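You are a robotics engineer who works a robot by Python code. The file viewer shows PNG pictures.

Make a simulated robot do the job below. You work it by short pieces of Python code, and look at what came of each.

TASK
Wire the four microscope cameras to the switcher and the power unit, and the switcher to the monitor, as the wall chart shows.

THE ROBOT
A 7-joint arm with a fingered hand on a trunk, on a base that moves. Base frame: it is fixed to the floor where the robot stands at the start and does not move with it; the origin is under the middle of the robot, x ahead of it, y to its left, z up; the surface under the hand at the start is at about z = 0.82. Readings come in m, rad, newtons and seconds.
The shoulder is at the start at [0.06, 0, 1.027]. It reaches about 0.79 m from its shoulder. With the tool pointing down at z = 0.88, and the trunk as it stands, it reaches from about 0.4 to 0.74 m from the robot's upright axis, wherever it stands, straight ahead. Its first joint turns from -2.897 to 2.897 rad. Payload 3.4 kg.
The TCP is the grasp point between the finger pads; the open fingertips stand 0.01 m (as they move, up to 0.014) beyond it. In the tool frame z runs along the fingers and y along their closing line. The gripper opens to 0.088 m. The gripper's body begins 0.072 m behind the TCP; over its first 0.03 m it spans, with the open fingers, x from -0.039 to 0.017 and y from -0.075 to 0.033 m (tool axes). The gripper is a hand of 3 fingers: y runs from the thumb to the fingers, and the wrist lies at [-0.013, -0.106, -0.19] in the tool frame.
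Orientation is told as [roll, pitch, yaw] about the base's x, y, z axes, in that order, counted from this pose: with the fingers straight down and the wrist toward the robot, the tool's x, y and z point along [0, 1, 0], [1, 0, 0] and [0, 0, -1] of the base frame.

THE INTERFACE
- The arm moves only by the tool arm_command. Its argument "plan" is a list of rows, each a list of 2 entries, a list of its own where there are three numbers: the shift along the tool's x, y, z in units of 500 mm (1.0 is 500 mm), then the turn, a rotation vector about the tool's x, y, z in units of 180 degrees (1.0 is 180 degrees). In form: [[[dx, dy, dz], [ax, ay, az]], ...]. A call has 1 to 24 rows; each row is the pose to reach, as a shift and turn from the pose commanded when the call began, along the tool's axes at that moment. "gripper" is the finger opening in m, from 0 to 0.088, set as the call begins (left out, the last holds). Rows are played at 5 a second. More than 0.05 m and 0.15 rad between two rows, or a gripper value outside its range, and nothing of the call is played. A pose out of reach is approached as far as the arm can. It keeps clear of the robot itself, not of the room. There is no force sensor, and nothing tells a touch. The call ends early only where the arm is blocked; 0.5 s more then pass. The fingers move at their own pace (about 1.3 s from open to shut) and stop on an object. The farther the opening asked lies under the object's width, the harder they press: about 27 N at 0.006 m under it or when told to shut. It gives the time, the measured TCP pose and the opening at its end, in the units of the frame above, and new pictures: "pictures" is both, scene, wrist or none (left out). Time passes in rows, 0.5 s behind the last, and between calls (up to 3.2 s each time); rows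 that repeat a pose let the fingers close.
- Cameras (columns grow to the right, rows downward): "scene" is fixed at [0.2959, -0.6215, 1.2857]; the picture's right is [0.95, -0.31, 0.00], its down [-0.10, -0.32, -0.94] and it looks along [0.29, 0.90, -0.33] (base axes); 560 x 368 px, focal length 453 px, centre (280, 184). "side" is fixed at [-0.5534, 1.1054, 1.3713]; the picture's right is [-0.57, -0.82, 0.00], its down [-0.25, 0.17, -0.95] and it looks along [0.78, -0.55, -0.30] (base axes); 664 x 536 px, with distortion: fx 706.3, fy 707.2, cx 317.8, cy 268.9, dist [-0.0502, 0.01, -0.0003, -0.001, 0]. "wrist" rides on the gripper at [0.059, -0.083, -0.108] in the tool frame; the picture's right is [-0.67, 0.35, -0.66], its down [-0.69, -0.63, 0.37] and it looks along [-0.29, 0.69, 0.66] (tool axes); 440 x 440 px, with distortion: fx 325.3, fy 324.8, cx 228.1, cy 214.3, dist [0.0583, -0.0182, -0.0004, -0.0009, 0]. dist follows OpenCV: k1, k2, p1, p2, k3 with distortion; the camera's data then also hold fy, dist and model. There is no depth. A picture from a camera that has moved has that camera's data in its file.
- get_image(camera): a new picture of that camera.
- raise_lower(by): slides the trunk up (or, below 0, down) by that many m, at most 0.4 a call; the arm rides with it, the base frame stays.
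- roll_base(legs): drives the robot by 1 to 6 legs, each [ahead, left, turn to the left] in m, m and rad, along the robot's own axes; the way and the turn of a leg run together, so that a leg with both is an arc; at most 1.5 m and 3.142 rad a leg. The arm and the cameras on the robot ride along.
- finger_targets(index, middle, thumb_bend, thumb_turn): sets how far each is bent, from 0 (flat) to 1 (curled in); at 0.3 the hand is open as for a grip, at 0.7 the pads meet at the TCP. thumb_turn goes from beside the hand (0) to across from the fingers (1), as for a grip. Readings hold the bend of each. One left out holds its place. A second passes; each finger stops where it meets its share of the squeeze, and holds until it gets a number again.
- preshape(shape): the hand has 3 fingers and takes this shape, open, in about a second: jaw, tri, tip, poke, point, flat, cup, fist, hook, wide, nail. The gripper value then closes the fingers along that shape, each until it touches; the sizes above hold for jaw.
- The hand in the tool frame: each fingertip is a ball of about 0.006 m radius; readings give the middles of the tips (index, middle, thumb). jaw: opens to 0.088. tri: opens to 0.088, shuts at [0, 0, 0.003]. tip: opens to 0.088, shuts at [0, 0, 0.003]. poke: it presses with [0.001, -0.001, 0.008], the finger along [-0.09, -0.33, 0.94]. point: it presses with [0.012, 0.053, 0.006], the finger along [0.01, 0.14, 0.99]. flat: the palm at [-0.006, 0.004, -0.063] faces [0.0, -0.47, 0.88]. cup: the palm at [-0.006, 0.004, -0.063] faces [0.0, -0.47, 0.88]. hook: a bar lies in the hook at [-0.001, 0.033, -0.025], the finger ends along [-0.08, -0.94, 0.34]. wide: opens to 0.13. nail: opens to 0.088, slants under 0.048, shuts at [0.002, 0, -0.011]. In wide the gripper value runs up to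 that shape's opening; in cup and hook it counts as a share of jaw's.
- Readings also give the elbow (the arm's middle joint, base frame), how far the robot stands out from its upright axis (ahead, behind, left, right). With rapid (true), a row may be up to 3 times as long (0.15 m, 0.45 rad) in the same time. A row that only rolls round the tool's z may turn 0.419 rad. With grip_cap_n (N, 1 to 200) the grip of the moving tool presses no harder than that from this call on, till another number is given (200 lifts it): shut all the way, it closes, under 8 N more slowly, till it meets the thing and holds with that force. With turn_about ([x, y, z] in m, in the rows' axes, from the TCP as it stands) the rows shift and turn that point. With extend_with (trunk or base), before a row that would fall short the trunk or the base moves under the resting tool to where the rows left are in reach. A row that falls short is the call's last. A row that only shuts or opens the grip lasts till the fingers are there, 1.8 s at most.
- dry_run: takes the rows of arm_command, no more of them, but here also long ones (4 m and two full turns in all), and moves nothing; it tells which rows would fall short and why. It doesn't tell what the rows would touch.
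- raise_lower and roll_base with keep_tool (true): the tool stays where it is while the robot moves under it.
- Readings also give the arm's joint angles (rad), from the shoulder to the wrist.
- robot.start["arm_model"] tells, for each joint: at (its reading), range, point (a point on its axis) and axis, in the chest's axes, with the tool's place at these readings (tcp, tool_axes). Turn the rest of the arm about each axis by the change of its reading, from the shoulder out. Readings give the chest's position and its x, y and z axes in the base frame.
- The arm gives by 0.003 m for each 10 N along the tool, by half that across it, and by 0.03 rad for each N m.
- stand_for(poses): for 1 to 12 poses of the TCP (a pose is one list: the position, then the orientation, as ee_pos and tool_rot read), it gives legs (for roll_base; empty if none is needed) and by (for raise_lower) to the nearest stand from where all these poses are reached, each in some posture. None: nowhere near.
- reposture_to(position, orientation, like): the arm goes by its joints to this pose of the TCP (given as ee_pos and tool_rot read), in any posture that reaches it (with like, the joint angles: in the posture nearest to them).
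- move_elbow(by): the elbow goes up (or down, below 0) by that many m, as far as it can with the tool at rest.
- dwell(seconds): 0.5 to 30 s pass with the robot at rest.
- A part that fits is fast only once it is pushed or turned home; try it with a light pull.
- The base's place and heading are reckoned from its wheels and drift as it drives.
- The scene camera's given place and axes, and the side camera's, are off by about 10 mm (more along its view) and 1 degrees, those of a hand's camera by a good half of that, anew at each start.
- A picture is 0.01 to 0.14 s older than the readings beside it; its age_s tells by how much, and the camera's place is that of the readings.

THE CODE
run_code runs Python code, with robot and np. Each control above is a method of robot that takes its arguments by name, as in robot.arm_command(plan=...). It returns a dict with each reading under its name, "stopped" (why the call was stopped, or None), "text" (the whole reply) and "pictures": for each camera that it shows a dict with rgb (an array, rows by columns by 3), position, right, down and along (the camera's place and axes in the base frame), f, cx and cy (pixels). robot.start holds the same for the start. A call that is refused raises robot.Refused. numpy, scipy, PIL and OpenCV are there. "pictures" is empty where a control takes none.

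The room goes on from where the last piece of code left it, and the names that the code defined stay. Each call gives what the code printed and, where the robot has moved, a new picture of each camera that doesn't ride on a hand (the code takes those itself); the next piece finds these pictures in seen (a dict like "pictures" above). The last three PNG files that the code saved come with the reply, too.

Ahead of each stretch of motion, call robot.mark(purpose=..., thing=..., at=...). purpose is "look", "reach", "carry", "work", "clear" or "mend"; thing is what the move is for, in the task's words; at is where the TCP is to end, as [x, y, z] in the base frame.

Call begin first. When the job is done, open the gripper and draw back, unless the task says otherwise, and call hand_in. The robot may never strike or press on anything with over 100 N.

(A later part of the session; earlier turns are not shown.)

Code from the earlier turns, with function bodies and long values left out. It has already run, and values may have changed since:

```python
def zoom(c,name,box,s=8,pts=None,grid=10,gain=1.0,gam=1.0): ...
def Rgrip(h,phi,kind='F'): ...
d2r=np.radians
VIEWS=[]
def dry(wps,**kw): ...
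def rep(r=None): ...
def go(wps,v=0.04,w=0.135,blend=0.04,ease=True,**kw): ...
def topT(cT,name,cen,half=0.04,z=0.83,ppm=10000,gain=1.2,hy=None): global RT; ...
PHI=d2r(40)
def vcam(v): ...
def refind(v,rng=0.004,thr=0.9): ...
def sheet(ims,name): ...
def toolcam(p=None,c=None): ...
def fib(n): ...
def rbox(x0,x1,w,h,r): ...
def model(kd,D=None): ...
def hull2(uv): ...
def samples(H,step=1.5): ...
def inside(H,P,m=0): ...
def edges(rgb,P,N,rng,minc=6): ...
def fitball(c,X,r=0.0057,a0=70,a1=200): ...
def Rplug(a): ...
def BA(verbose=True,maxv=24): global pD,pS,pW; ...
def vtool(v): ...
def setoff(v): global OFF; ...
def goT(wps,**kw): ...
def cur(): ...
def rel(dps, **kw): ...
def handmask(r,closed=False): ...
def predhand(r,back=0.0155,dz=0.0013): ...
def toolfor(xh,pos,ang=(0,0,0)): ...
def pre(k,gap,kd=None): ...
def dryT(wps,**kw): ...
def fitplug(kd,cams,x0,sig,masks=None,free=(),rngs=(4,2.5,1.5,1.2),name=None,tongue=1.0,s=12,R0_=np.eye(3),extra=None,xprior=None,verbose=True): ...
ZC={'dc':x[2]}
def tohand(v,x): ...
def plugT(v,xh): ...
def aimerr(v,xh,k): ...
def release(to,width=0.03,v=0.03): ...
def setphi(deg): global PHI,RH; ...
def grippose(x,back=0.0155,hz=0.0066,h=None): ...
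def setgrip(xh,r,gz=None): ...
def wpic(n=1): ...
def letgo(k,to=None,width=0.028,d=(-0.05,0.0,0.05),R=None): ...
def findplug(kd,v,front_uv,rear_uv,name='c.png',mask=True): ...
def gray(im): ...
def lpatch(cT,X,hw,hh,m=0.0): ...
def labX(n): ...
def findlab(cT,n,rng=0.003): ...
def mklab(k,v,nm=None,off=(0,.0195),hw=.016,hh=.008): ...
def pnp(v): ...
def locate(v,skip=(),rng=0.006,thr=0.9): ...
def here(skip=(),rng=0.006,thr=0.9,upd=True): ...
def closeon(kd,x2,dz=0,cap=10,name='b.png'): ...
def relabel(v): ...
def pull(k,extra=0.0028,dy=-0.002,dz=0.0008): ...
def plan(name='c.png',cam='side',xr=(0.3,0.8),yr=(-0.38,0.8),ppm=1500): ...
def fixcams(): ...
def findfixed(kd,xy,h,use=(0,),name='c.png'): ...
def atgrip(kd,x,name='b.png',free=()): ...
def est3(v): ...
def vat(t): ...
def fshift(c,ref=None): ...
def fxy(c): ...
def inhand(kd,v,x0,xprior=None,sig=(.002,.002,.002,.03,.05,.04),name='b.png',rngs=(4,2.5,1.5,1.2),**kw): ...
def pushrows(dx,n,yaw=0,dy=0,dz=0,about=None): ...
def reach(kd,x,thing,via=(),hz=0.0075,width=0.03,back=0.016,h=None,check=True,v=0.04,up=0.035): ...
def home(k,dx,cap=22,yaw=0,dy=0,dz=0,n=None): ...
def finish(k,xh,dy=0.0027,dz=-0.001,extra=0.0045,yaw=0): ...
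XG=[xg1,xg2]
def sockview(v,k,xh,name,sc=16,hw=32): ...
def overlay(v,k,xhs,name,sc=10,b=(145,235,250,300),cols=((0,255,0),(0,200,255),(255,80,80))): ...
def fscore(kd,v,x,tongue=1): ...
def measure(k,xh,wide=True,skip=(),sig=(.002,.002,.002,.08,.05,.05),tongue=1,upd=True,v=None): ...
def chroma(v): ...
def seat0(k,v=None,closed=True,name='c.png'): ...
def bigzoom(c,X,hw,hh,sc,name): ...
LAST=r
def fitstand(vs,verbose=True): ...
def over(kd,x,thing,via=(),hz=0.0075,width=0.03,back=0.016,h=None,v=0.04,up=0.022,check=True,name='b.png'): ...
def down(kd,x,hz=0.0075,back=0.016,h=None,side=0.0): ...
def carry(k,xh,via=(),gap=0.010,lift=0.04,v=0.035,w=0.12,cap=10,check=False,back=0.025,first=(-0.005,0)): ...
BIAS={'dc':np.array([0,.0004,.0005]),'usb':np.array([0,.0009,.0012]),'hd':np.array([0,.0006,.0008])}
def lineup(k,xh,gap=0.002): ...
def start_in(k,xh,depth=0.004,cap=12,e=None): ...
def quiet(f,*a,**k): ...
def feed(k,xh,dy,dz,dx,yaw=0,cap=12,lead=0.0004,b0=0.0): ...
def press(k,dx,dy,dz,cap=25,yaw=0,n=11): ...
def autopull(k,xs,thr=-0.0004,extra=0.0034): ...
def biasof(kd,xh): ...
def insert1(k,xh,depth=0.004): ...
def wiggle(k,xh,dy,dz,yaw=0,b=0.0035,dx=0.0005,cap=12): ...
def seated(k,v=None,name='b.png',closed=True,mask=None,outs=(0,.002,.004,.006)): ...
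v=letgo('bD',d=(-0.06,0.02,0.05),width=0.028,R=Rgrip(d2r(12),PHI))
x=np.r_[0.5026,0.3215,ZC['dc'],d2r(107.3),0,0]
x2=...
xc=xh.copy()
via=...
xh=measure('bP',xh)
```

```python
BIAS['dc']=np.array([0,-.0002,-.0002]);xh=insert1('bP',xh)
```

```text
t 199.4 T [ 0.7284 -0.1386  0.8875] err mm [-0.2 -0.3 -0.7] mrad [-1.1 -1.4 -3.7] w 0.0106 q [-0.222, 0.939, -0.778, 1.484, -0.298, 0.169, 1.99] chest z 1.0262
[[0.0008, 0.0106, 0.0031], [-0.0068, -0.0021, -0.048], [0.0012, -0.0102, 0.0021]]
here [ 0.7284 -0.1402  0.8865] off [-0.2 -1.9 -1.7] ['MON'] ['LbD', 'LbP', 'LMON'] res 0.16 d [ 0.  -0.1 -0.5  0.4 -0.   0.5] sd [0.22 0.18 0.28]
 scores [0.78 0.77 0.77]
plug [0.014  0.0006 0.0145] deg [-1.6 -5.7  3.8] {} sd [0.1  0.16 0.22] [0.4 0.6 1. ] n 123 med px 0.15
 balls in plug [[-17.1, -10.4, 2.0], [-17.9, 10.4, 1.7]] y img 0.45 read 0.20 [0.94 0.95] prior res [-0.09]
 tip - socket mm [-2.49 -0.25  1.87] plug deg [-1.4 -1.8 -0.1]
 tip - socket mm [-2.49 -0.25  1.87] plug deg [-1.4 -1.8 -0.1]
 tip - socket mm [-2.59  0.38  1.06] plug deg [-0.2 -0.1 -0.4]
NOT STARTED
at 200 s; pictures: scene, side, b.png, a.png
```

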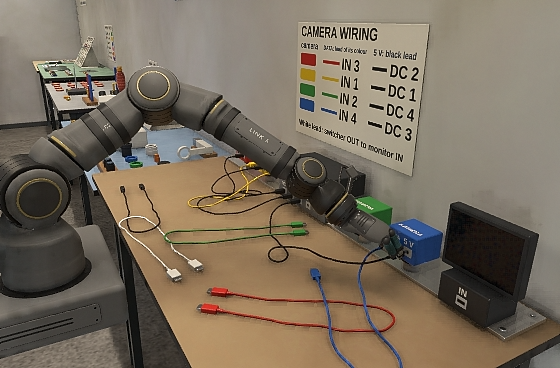

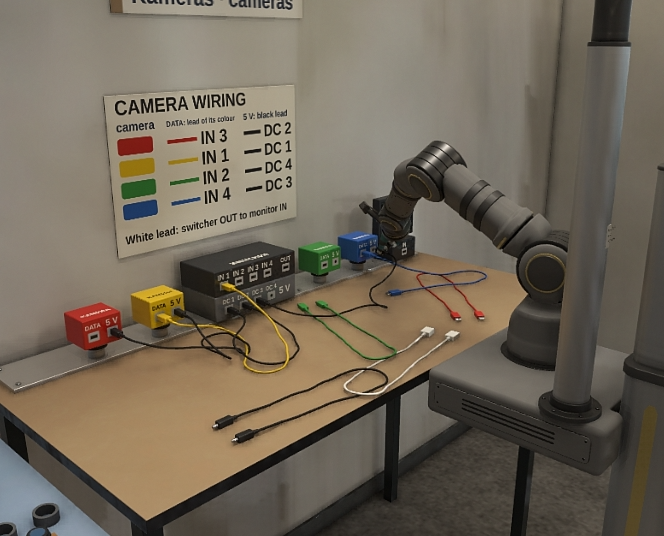

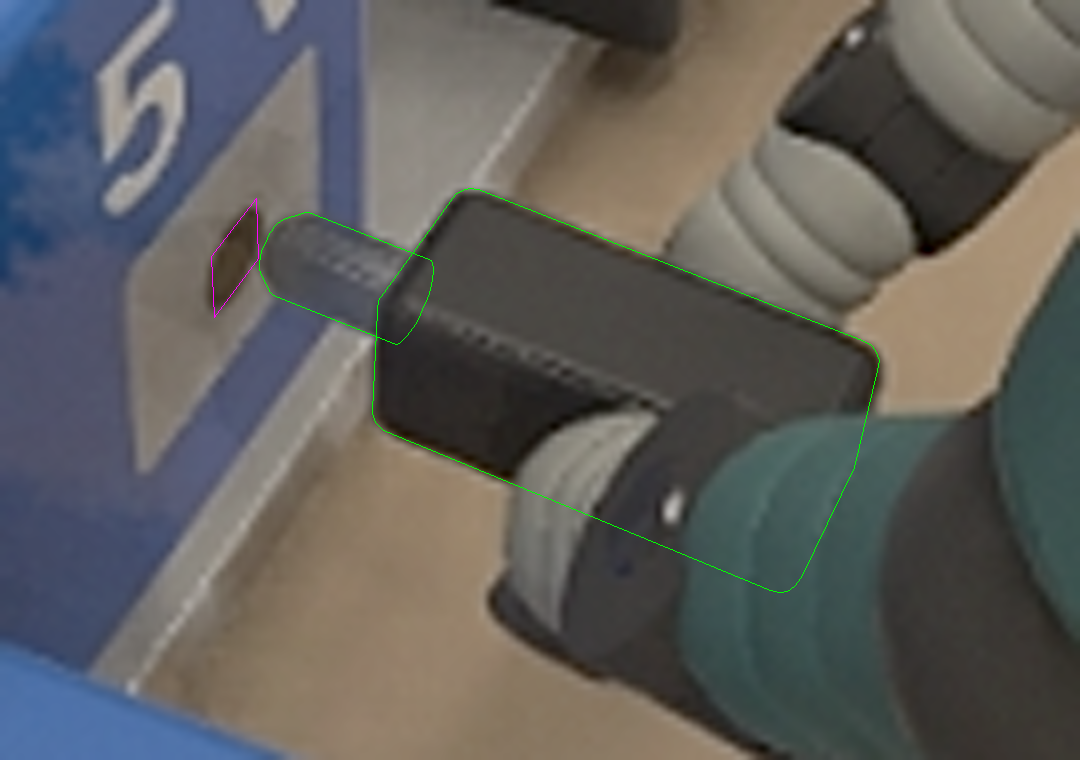

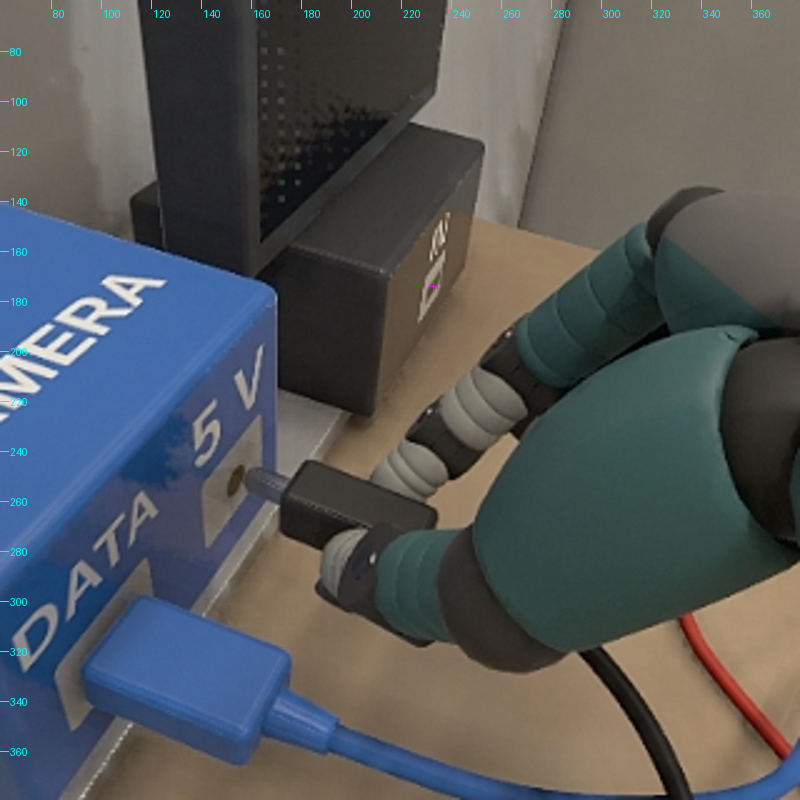

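```python
r=rel([(0.0005,0.0,-0.001),(0.001,0.0001,-0.0019)])
xh=measure('bP',xh,sig=(.001,.001,.001,.02,.02,.02));e=aimerr(VIEWS[-1],xh,'bP')-BIAS['dc']
if np.hypot(e[1],e[2])<0.0013: xh=feed('bP',xh,-e[1],-e[2],0.004-e[0],b0=0.0002)
```

```text
t 205.2 T [ 0.7304 -0.1393  0.8855] err mm [ 0.8 -1.1 -0.8] mrad [-1.1 -1.4 -3.7] w 0.0106 q [-0.22, 0.946, -0.778, 1.478, -0.297, 0.169, 1.991] chest z 1.0262
here [ 0.7292 -0.14    0.885 ] off [-0.4 -1.8 -1.3] ['MON'] ['LbD', 'LbP', 'LMON'] res 0.17 d [ 0.9  0.8 -0.7  0.4  0.2  0.4] sd [0.22 0.18 0.29]
 scores [0.74 0.74 0.74]
plug [0.0142 0.0007 0.0143] deg [-3.3 -8.1  3.3] {} sd [0.1  0.17 0.23] [0.4 0.6 0.9] n 125 med px 0.14
 balls in plug [[-16.7, -10.7, 2.3], [-18.9, 11.0, 2.3]] y img 0.07 read -0.30 [0.94 0.96] prior res [-0.04]
 tip - socket mm [-1.73 -0.34  1.07] plug deg [-2.9 -4.4 -0.7]
 tip - socket mm [-1.73 -0.34  1.07] plug deg [-2.9 -4.4 -0.7]
t 210.6 T [ 0.7348 -0.1386  0.8827] err mm [-0.5 -1.  -2.2] mrad [-1.1 -1.4 -5.7] w 0.0086 q [-0.209, 0.963, -0.77, 1.445, -0.29, 0.185, 1.99] chest z 1.0262
[[0.0006, 0.0083, 0.0032], [-0.0069, -0.0019, -0.0495], [-0.0002, -0.0098, 0.0017]]
here [ 0.7344 -0.1399  0.8832] off [-0.4 -1.8 -1.3] ['MON'] ['LbD', 'LbP', 'LMON'] res 0.21 d [ 1.4 -0.6 -0.5 -1.1  0.   0.1] sd [0.22 0.18 0.29]
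 scores [0.53 0.89 0.89]
plug [0.0138 0.0005 0.013 ] deg [-2.9 -8.7  3.6] {} sd [0.16 0.22 0.29] [0.7 1.  1.4] n 85 med px 0.11
 balls in plug [[-16.0, -8.6, 1.4], [-18.4, 9.4, 1.3]] y img 0.23 read -0.75 [0.94 0.96] prior res [-0.05]
 tip - socket mm [2.41 0.09 0.05] plug deg [-2.6 -5.  -0.5]
 give [-0.5 -0.4 -0.4]
at 211 s; pictures: scene, side, b.png, a.png
```

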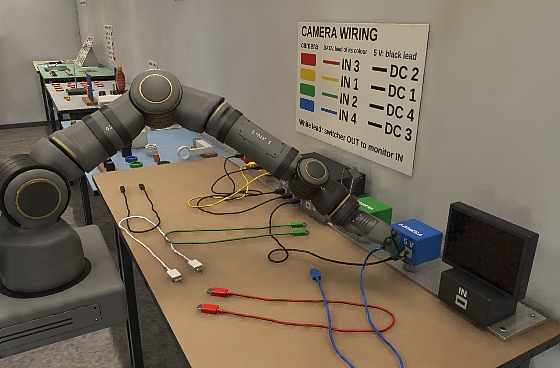

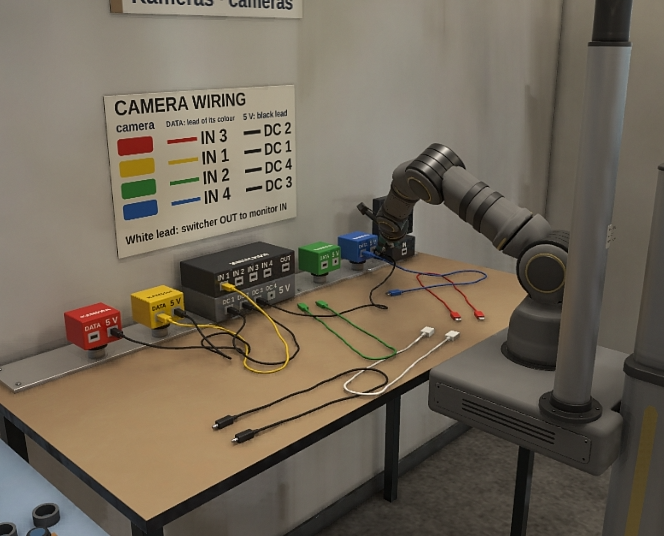

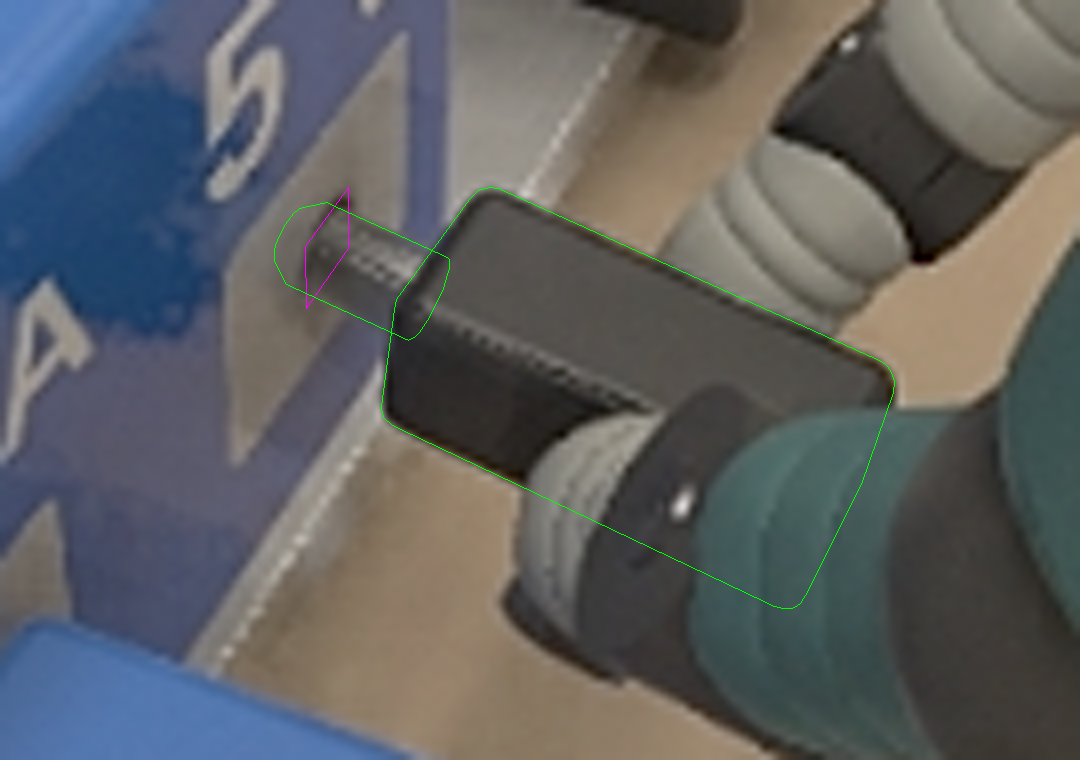

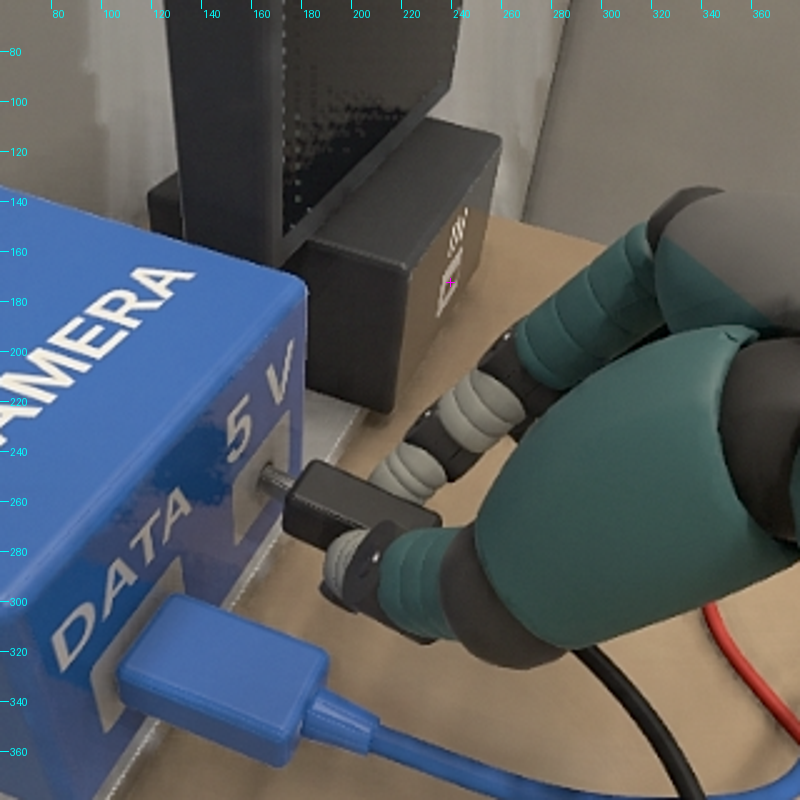

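```python
xs=press('bP',0.0068+0.006,0.0018,0.0002);xs=autopull('bP',xs,extra=0.004)
```

```text
t 213.1 T [ 0.7422 -0.1392  0.8847] err mm [-5.9 -3.3 -0.4] mrad [-5.1  2.6 -5.9] w 0.007 q [-0.162, 0.965, -0.709, 1.388, -0.4, 0.227, 2.063] chest z 1.026
[[0.0006, 0.0083, 0.0032], [-0.0069, -0.0019, -0.0495], [-0.0005, -0.0088, 0.0018]]
here [ 0.7424 -0.1408  0.8841] off [-0.4 -1.8 -1.3] ['MON'] ['LbD', 'LMON'] res 0.17 d [-0.4  0.3  0.1  0.6 -0.3  0.4] sd [0.22 0.2  0.33]
 tips - socket [[-15.1, -8.2, 0.3], [-16.9, 8.9, -0.5]] give [-5.3 -3.1  0.3]
 seat bP face - panel mm [-0.27  0.06 -0.19] deg [-1.  -1.7 -3.4] score 0.97
t 214.1 T [ 0.7405 -0.139   0.8839] err mm [ 1.6  0.2 -1.4] mrad [-4.1 -1.4  5.3] w 0.0071 q [-0.171, 0.953, -0.721, 1.419, -0.401, 0.197, 2.063] chest z 1.0269
[[0.0006, 0.0083, 0.0032], [-0.0069, -0.0019, -0.0495], [0.002, -0.0103, 0.0022]]
here [ 0.7397 -0.1403  0.884 ] off [-0.4 -1.8 -1.3] ['MON'] ['LbD', 'LMON'] res 0.41 d [-1.2 -0.2 -0.   0.2  0.2  0.7] sd [0.23 0.21 0.35]
 seat bP face - panel mm [-0.46  0.37  0.03] deg [-1.8 -2.  -0.7] score 0.97
PULLED give [1.3 0.6 0.1]
at 214 s; pictures: scene, side, a.png, b.png
```

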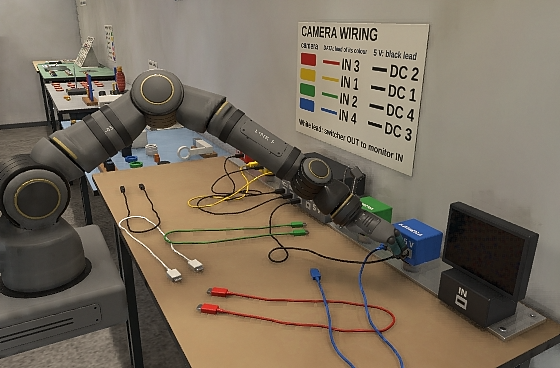

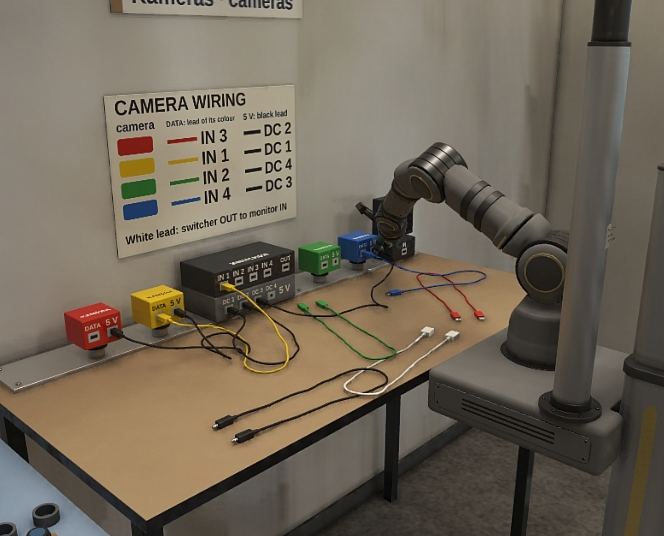

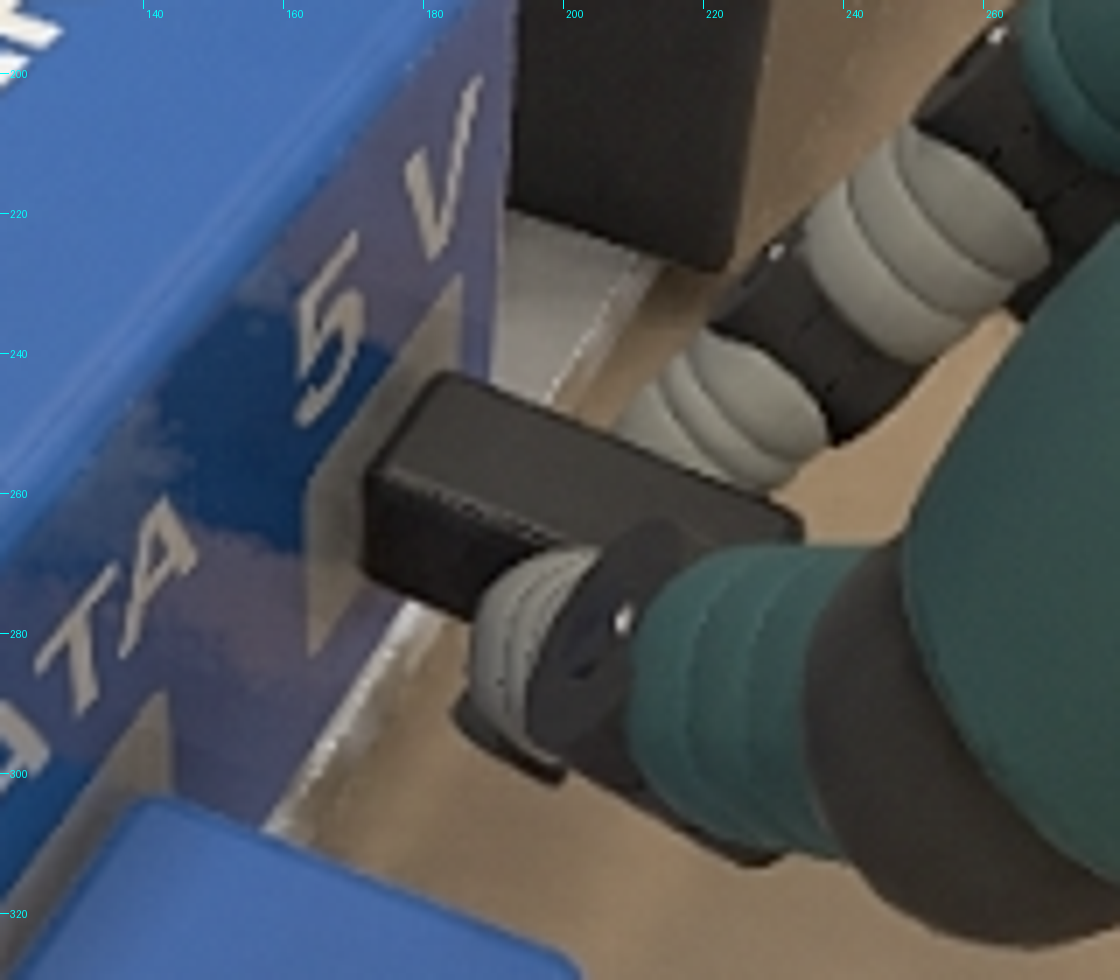

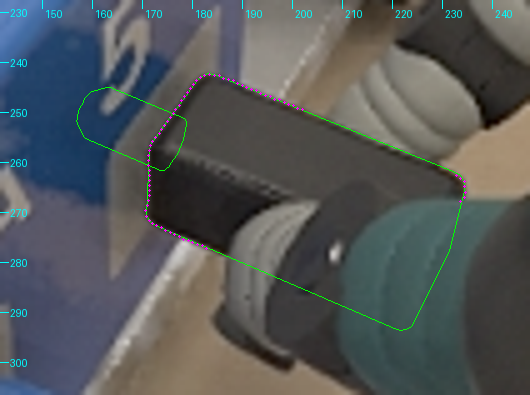

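```python
v=letgo('bP',d=(-0.055,0.015,0.06),width=0.024,R=Rgrip(d2r(10),PHI));seated('bD',v,closed=False,outs=(0,),name=None)
xCa=findfixed('dc',(0.432,0.617),87,use=(0,1),name='b.png');xCb=findfixed('dc',(0.378,0.622),87,use=(0,1),name=None)
plan('c.png','side',(0.3,0.8),(-0.2,0.7),1400)
```

```text
t 216.7 T [ 0.683  -0.126   0.9427] err mm [-0.9 -1.8 -2.6] mrad [ 1.5  4.2 -4. ] w 0.0223 q [-0.065, 0.538, -0.583, 1.78, -0.517, 0.002, 1.854] chest z 1.0269
here [ 0.684  -0.1268  0.9426] off [ 0.2 -2.7 -2.8] ['MON'] ['LbD', 'LbP', 'LMON'] res 0.13 d [-1.8  0.1  0.1 -0.1  0.7 -0.4] sd [0.31 0.32 0.29]
 seat bP face - panel mm [-0.46  0.24  0.02] deg [-0.7 -2.8  1.3] score 0.91
 seat bD face - panel mm [-0.17  0.14 -0.13] deg [-0.2  0.8  0.8] score 0.74
plug [0.4314 0.6194 0.8263] deg [88.4 -0.   0. ] {} sd [0.51 0.43 0.19] [1.7 0.1 0.1] n 65 med px 0.11
plug [0.3781 0.6245 0.8262] deg [85.3 -0.   0. ] {} sd [0.47 0.4  0.19] [1.6 0.1 0.1] n 69 med px 0.14
at 217 s; pictures: scene, side, a.png, b.png, c.png
```

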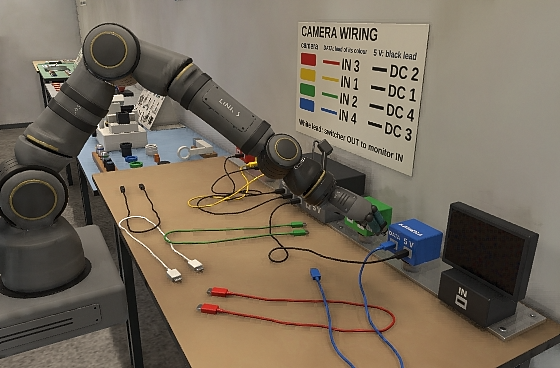

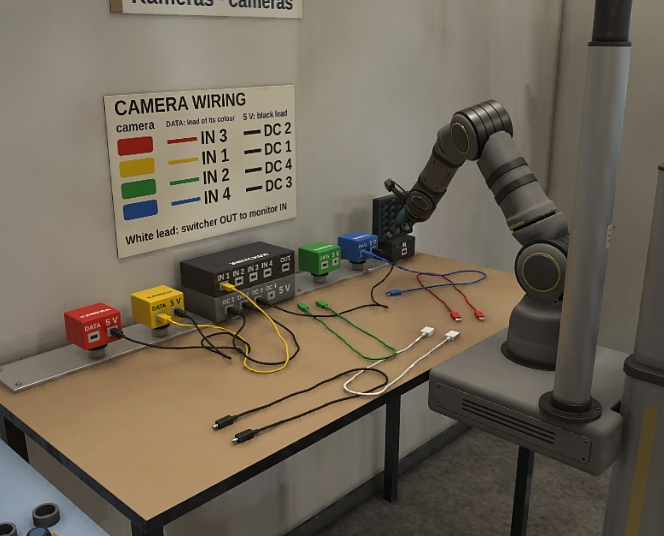

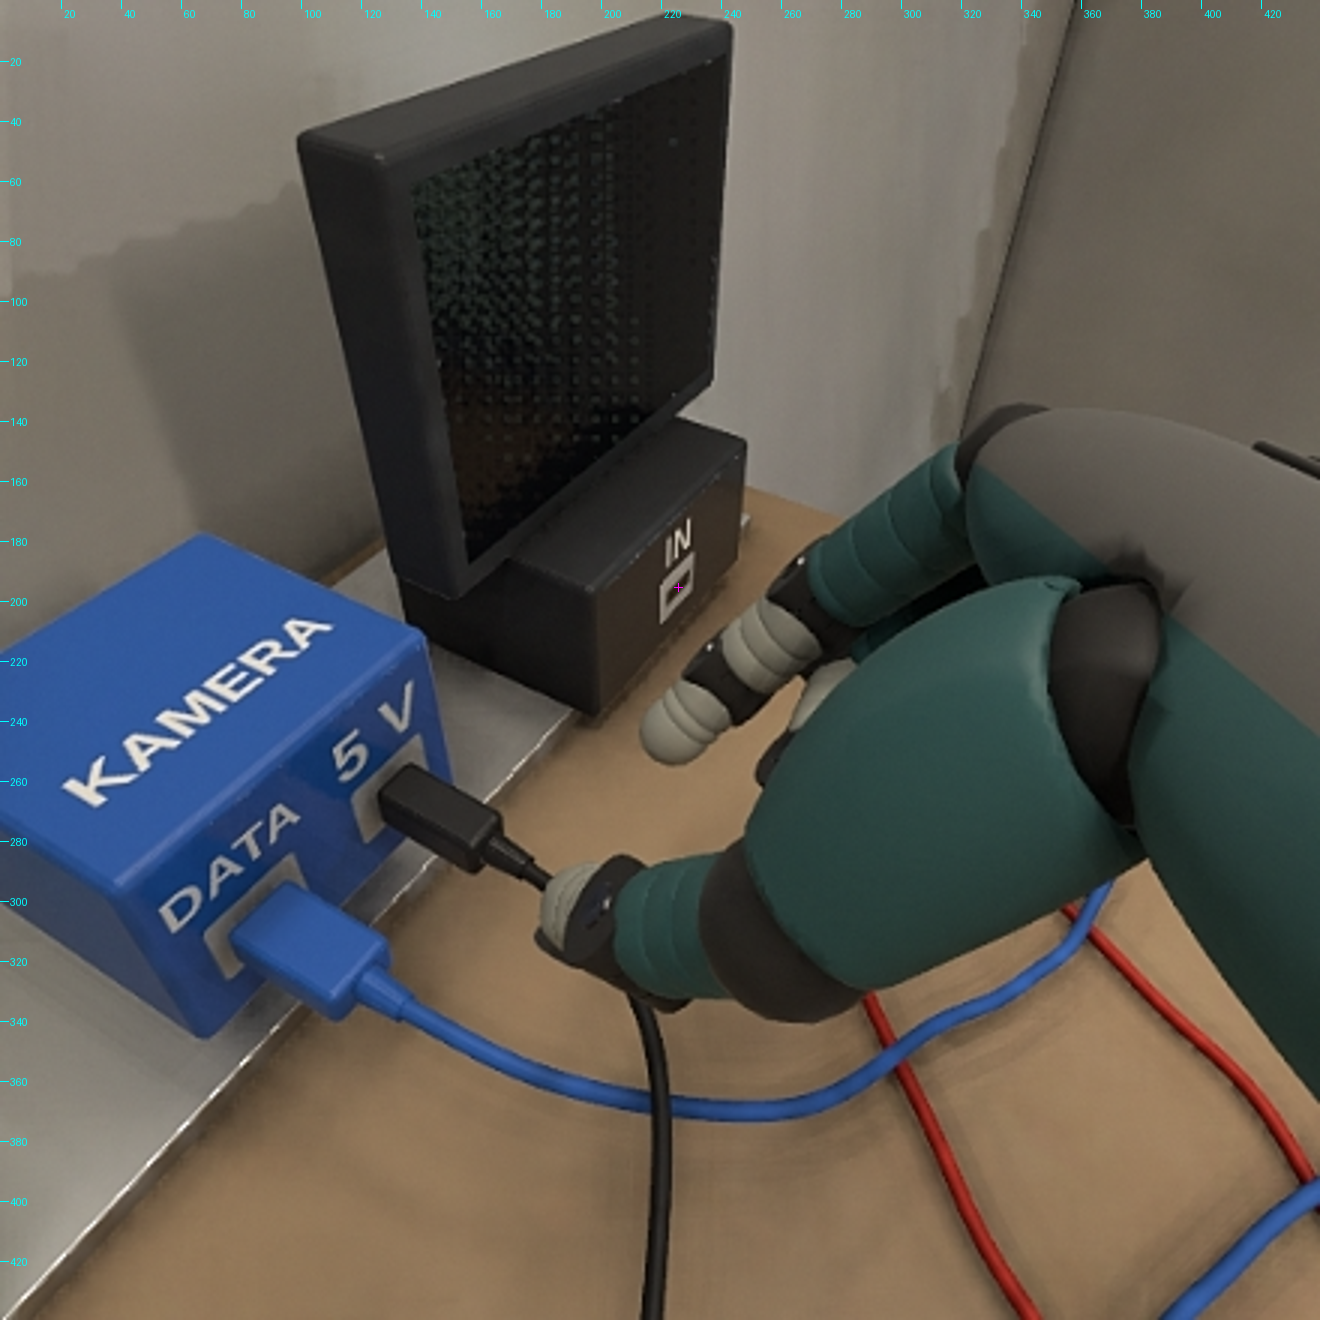

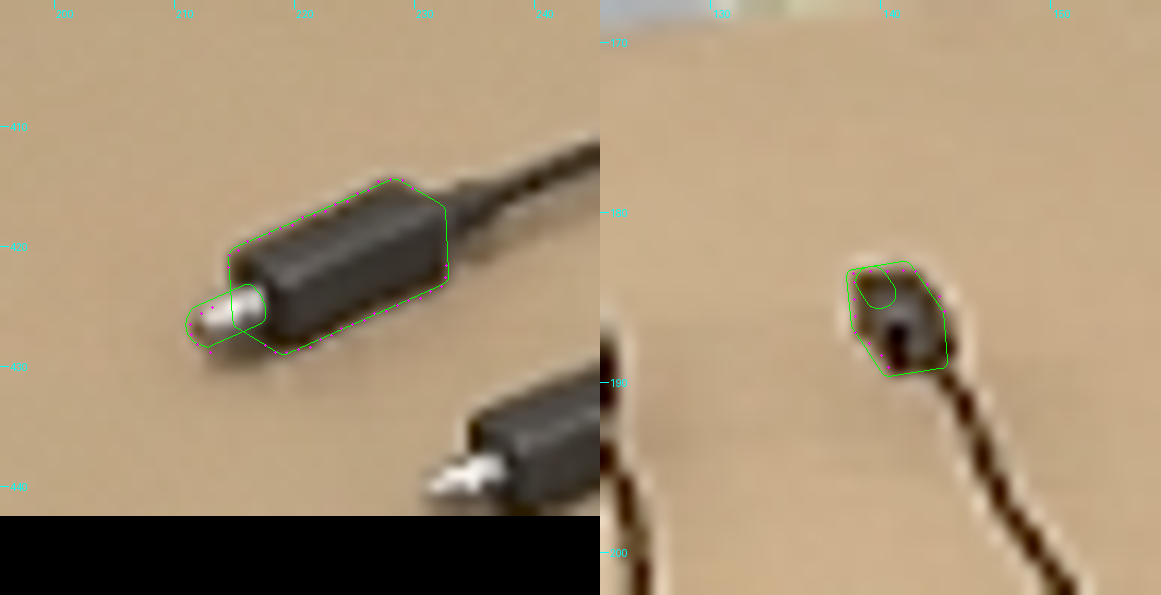

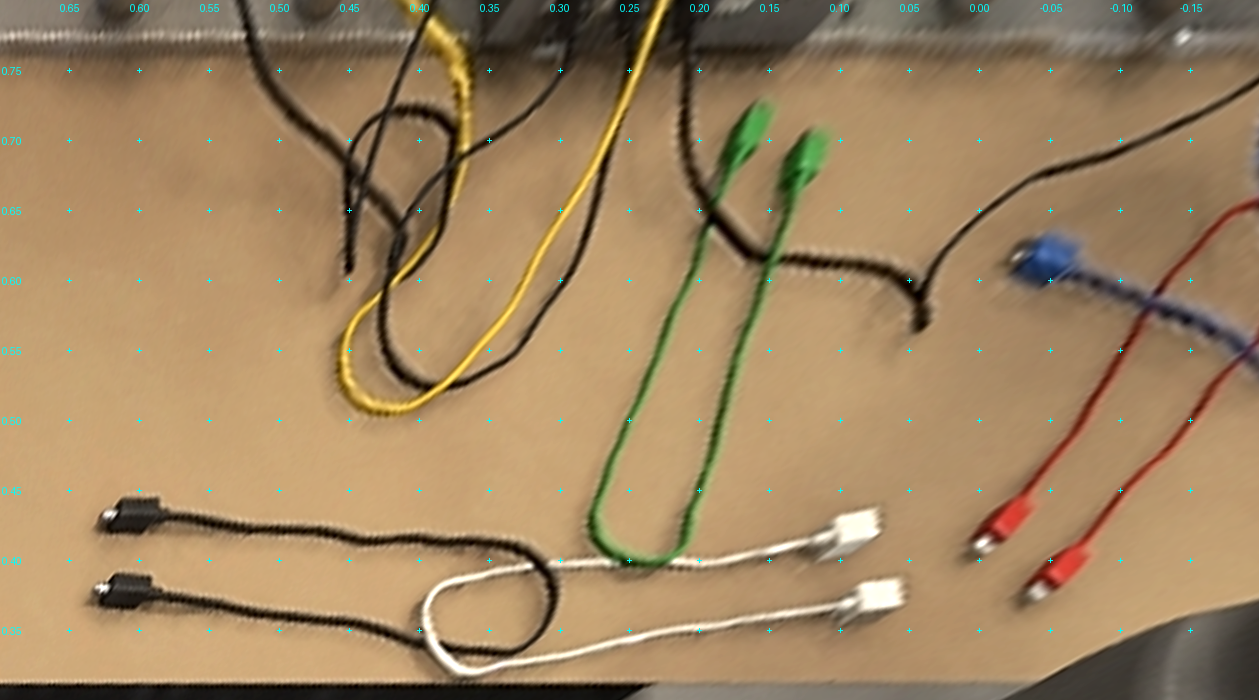

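```python
xG2=findfixed('usb',XG[1][:2],-18.5,use=(0,1),name='a.png');xG1=findfixed('usb',XG[0][:2],-22,use=(0,1),name='b.png')
```

```text
plug [0.6969 0.1217 0.8252] deg [-17.3   0.    0. ] {} sd [0.56 0.71 0.16] [2.7 0.1 0.1] n 71 med px 0.15
plug [0.7154 0.161  0.8252] deg [-23.1  -0.    0. ] {} sd [0.5  0.67 0.16] [2.4 0.1 0.1] n 65 med px 0.12
at 217 s; pictures: a.png, b.png
```

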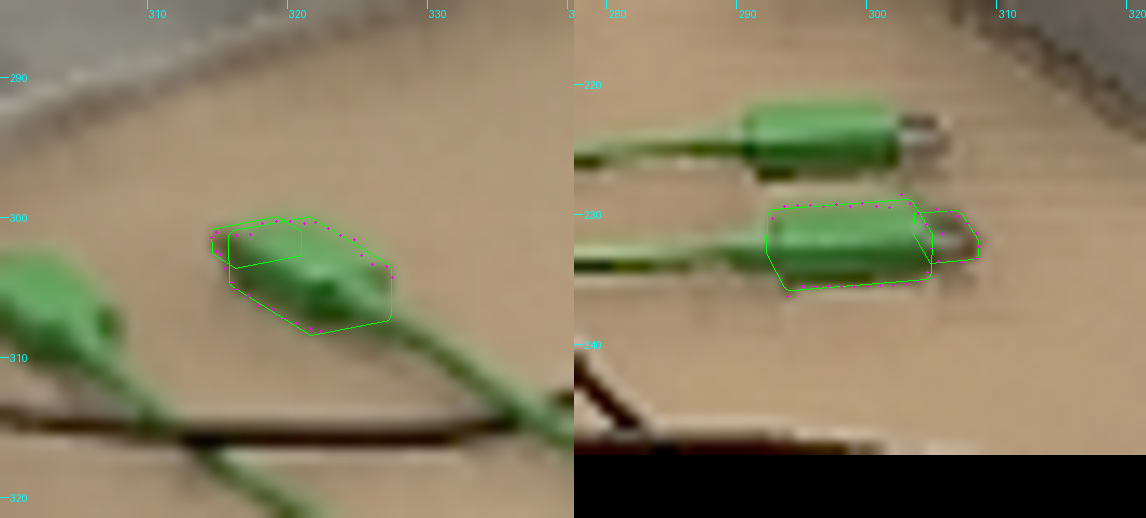

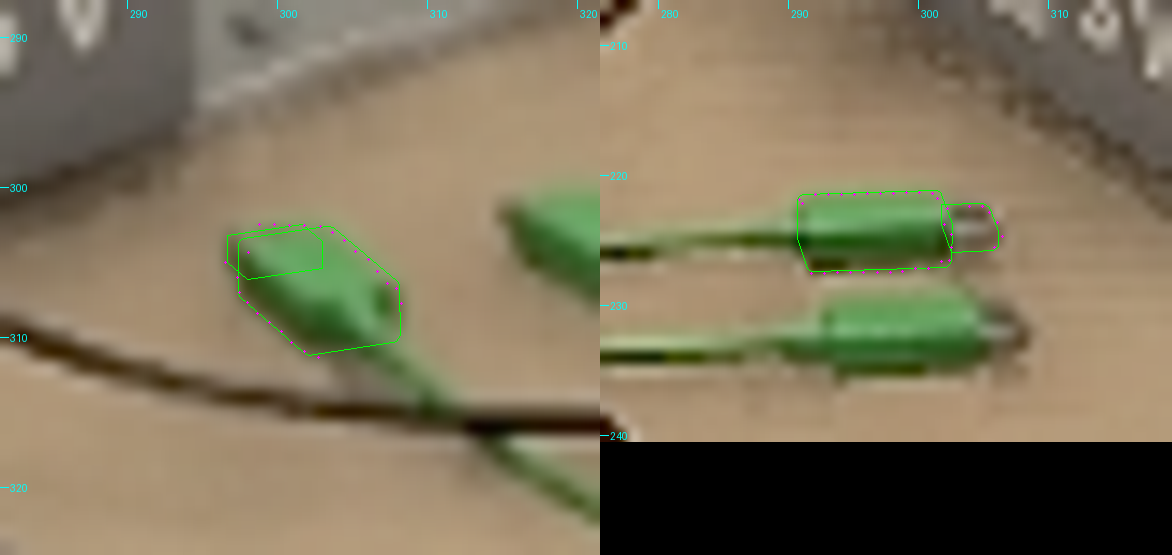

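```python
OFF=(np.array([-.0003,-.0015,-.0018]),np.eye(3))
x2=reach('usb',xG2,'green lead, first plug',via=[(np.array([0.672,0.08,0.92]),Rgrip(d2r(-10),PHI))],width=0.03,hz=0.0075,back=0.018)
zoom(VIEWS[-1]['c'],'a.png',(0,0,440,440),2.5,grid=20)
```

```text
9 every row is in reach
fingertips at the last pose, as now bent (base frame): [[0.643, 0.23, 0.828], [0.611, 0.256, 0.855], [0.647, 0.267, 0.829]]
t 219.1 T [0.6777 0.1287 0.8306] err mm [-0.6 -0.5 -1.5] mrad [-0.4 -0.9 -2.4] w 0.0274 q [-1.049, 1.201, -1.016, 1.567, -0.026, 0.717, 2.634] chest z 1.0267
here [0.6777 0.1283 0.8298] off [-0.6 -0.9 -2.3] ['gD', 'gP'] ['LgD'] res 0.15 d [-0.6  1.4 -0.2  0.7  0.5  0.4] sd [0.36 0.31 0.42]
plug [0.6975 0.1212 0.8249] deg [-17.1   0.1   0. ] {} sd [0.06 0.14 0.17] [0.2 0.1 0.1] n 191 med px 0.19
balls in plug frame [[-18.9, -19.9, 1.7], [-18.5, 21.5, 2.4]] height [5.9 6.6]
 z by size - rest z, mm -1.37
at 219 s; pictures: scene, side, b.png, a.png
```

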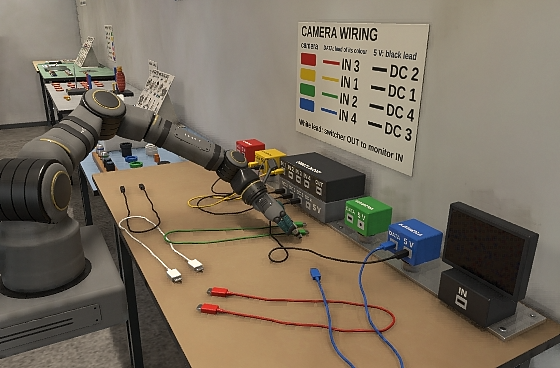

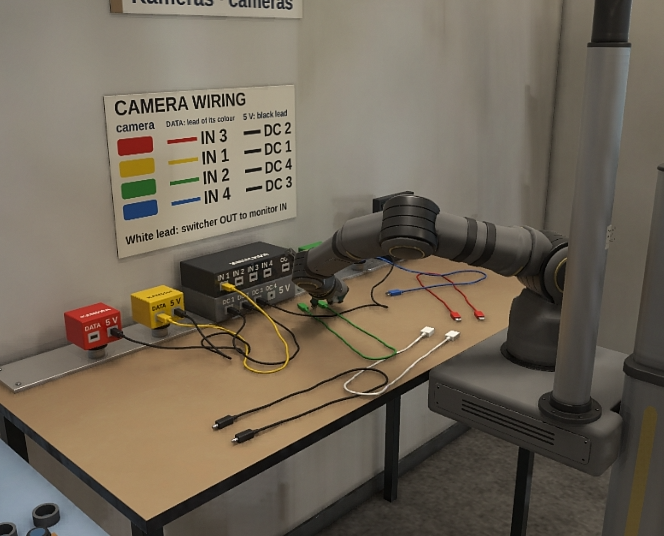

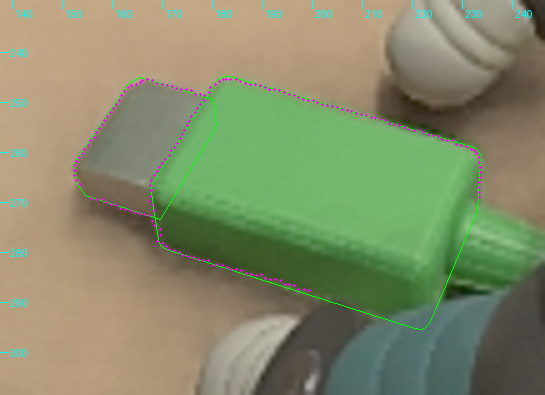

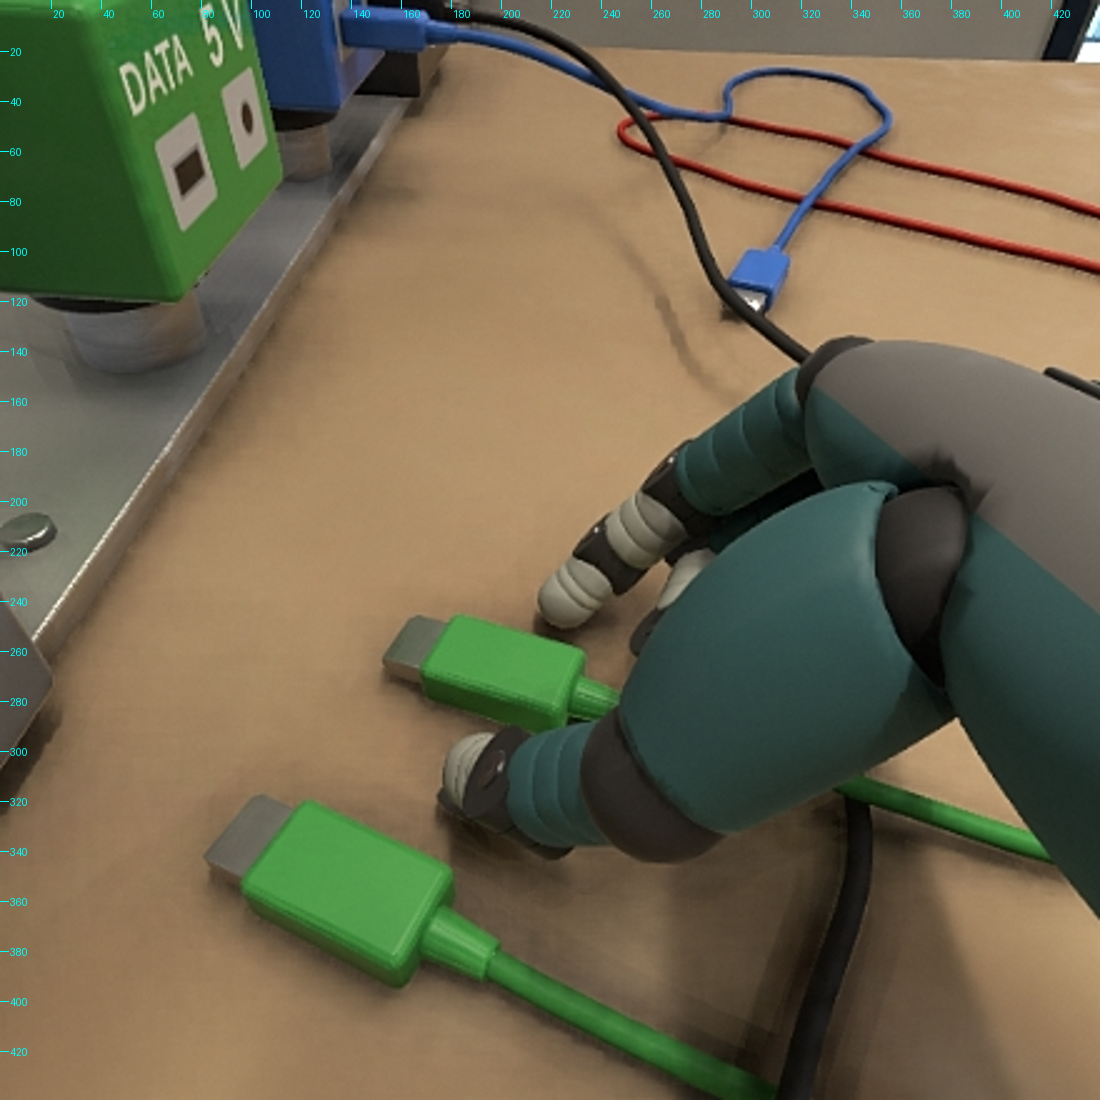

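```python
xG1=fitplug('usb',[vcam(VIEWS[-1])],xG1,[.003,.003,.0002,.1,.002,.002],[handmask(LAST)],name=None,rngs=(7,5,3,1.5,1.2))[0]
xh=closeon('usb',x2,0.0,cap=10);b=biasof('usb',xh)
assert abs(xh[3])<0.2 and LAST['width']>0.008
OFF=(np.array([-.0002,-.0013,-.0018]),np.eye(3));xc=xh.copy();xc[4]=d2r(-4);xc[3]*=0.3
carry('gD',xc,[],check=True,lift=0.045,back=0.02)
r=carry('gD',xc,[],lift=0.045,back=0.02,first=(-0.002,-0.005))
xh=measure('gD',xc)
```

```text
plug [0.7158 0.1615 0.8251] deg [-22.4   0.1   0. ] {} sd [0.05 0.07 0.13] [0.1 0.1 0.1] n 286 med px 0.16
t 220.6 T [0.6775 0.1286 0.8306] err mm [-0.7 -0.6 -1.5] mrad [-0.4 -0.9 -0.4] w 0.0112 q [-1.049, 1.201, -1.016, 1.569, -0.026, 0.717, 2.634] chest z 1.0267
[[-0.0001, 0.0114, 0.0034], [-0.008, -0.0025, -0.0437], [-0.0001, -0.0143, 0.0021]] [1.9 0.  2.2]
here [0.6776 0.1281 0.8296] off [-0.6 -0.9 -2.3] ['gD', 'gP'] [] res 0.06 d [-0.7  1.1 -0.2  0.8  0.5  0.6] sd [0.37 0.32 0.51]
plug [0.698  0.1235 0.8249] deg [-14.7   0.4   1. ] {} sd [0.06 0.12 0.14] [0.5 0.5 1.1] n 149 med px 0.21
 in hand [ 0.0123 -0.0017  0.0174] [2.7 0.3 1. ] balls [[-19.2, -12.2, 2.2], [-18.9, 13.5, 2.7]] {'g': array([-0.0191,  0.    ,  0.0025]), 'z': np.float64(0.0027791385026096106)}
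 bias tip [-0.13  0.06  0.13] face [-0.13  0.23  0.34] deg [-1.1  1.3  0.5]
6 every row is in reach
fingertips at the last pose, as now bent (base frame): [[0.705, 0.155, 0.886], [0.667, 0.163, 0.918], [0.7, 0.179, 0.887]]
t 222.3 T [0.7207 0.0358 0.8871] err mm [-0.1 -1.3 -3. ] mrad [-2.7 -0.4 -5. ] w 0.0122 q [-0.773, 0.956, -0.986, 1.639, -0.152, 0.38, 2.185] chest z 1.0267
[[-0.0001, 0.0112, 0.0024], [-0.007, -0.0032, -0.0479], [-0.0003, -0.0129, 0.0015]] [1.8 0.  1.3]
here [0.7211 0.0356 0.8875] off [ 0.4 -1.4 -2.6] ['gD', 'gP'] ['LgD', 'LgP', 'LbP'] res 0.12 d [ 0.2 -0.3 -1.3  0.1 -0.3  0.3] sd [0.23 0.19 0.28]
 scores [0.22 0.56 0.56]
plug [ 0.0134 -0.001   0.0168] deg [-0.3 -0.9  3. ] {} sd [0.14 0.23 0.3 ] [0.6 0.7 1.2] n 134 med px 0.16
 balls in plug [[-19.6, -12.2, 2.6], [-20.4, 11.9, 1.9]] y img -1.06 read -0.85 [0.94 0.96] prior res [-0.]
 tip - socket mm [-8.98 -1.14 -0.03] plug deg [-1.3  3.   1.7]
at 222 s; pictures: scene, side, b.png, a.png
```

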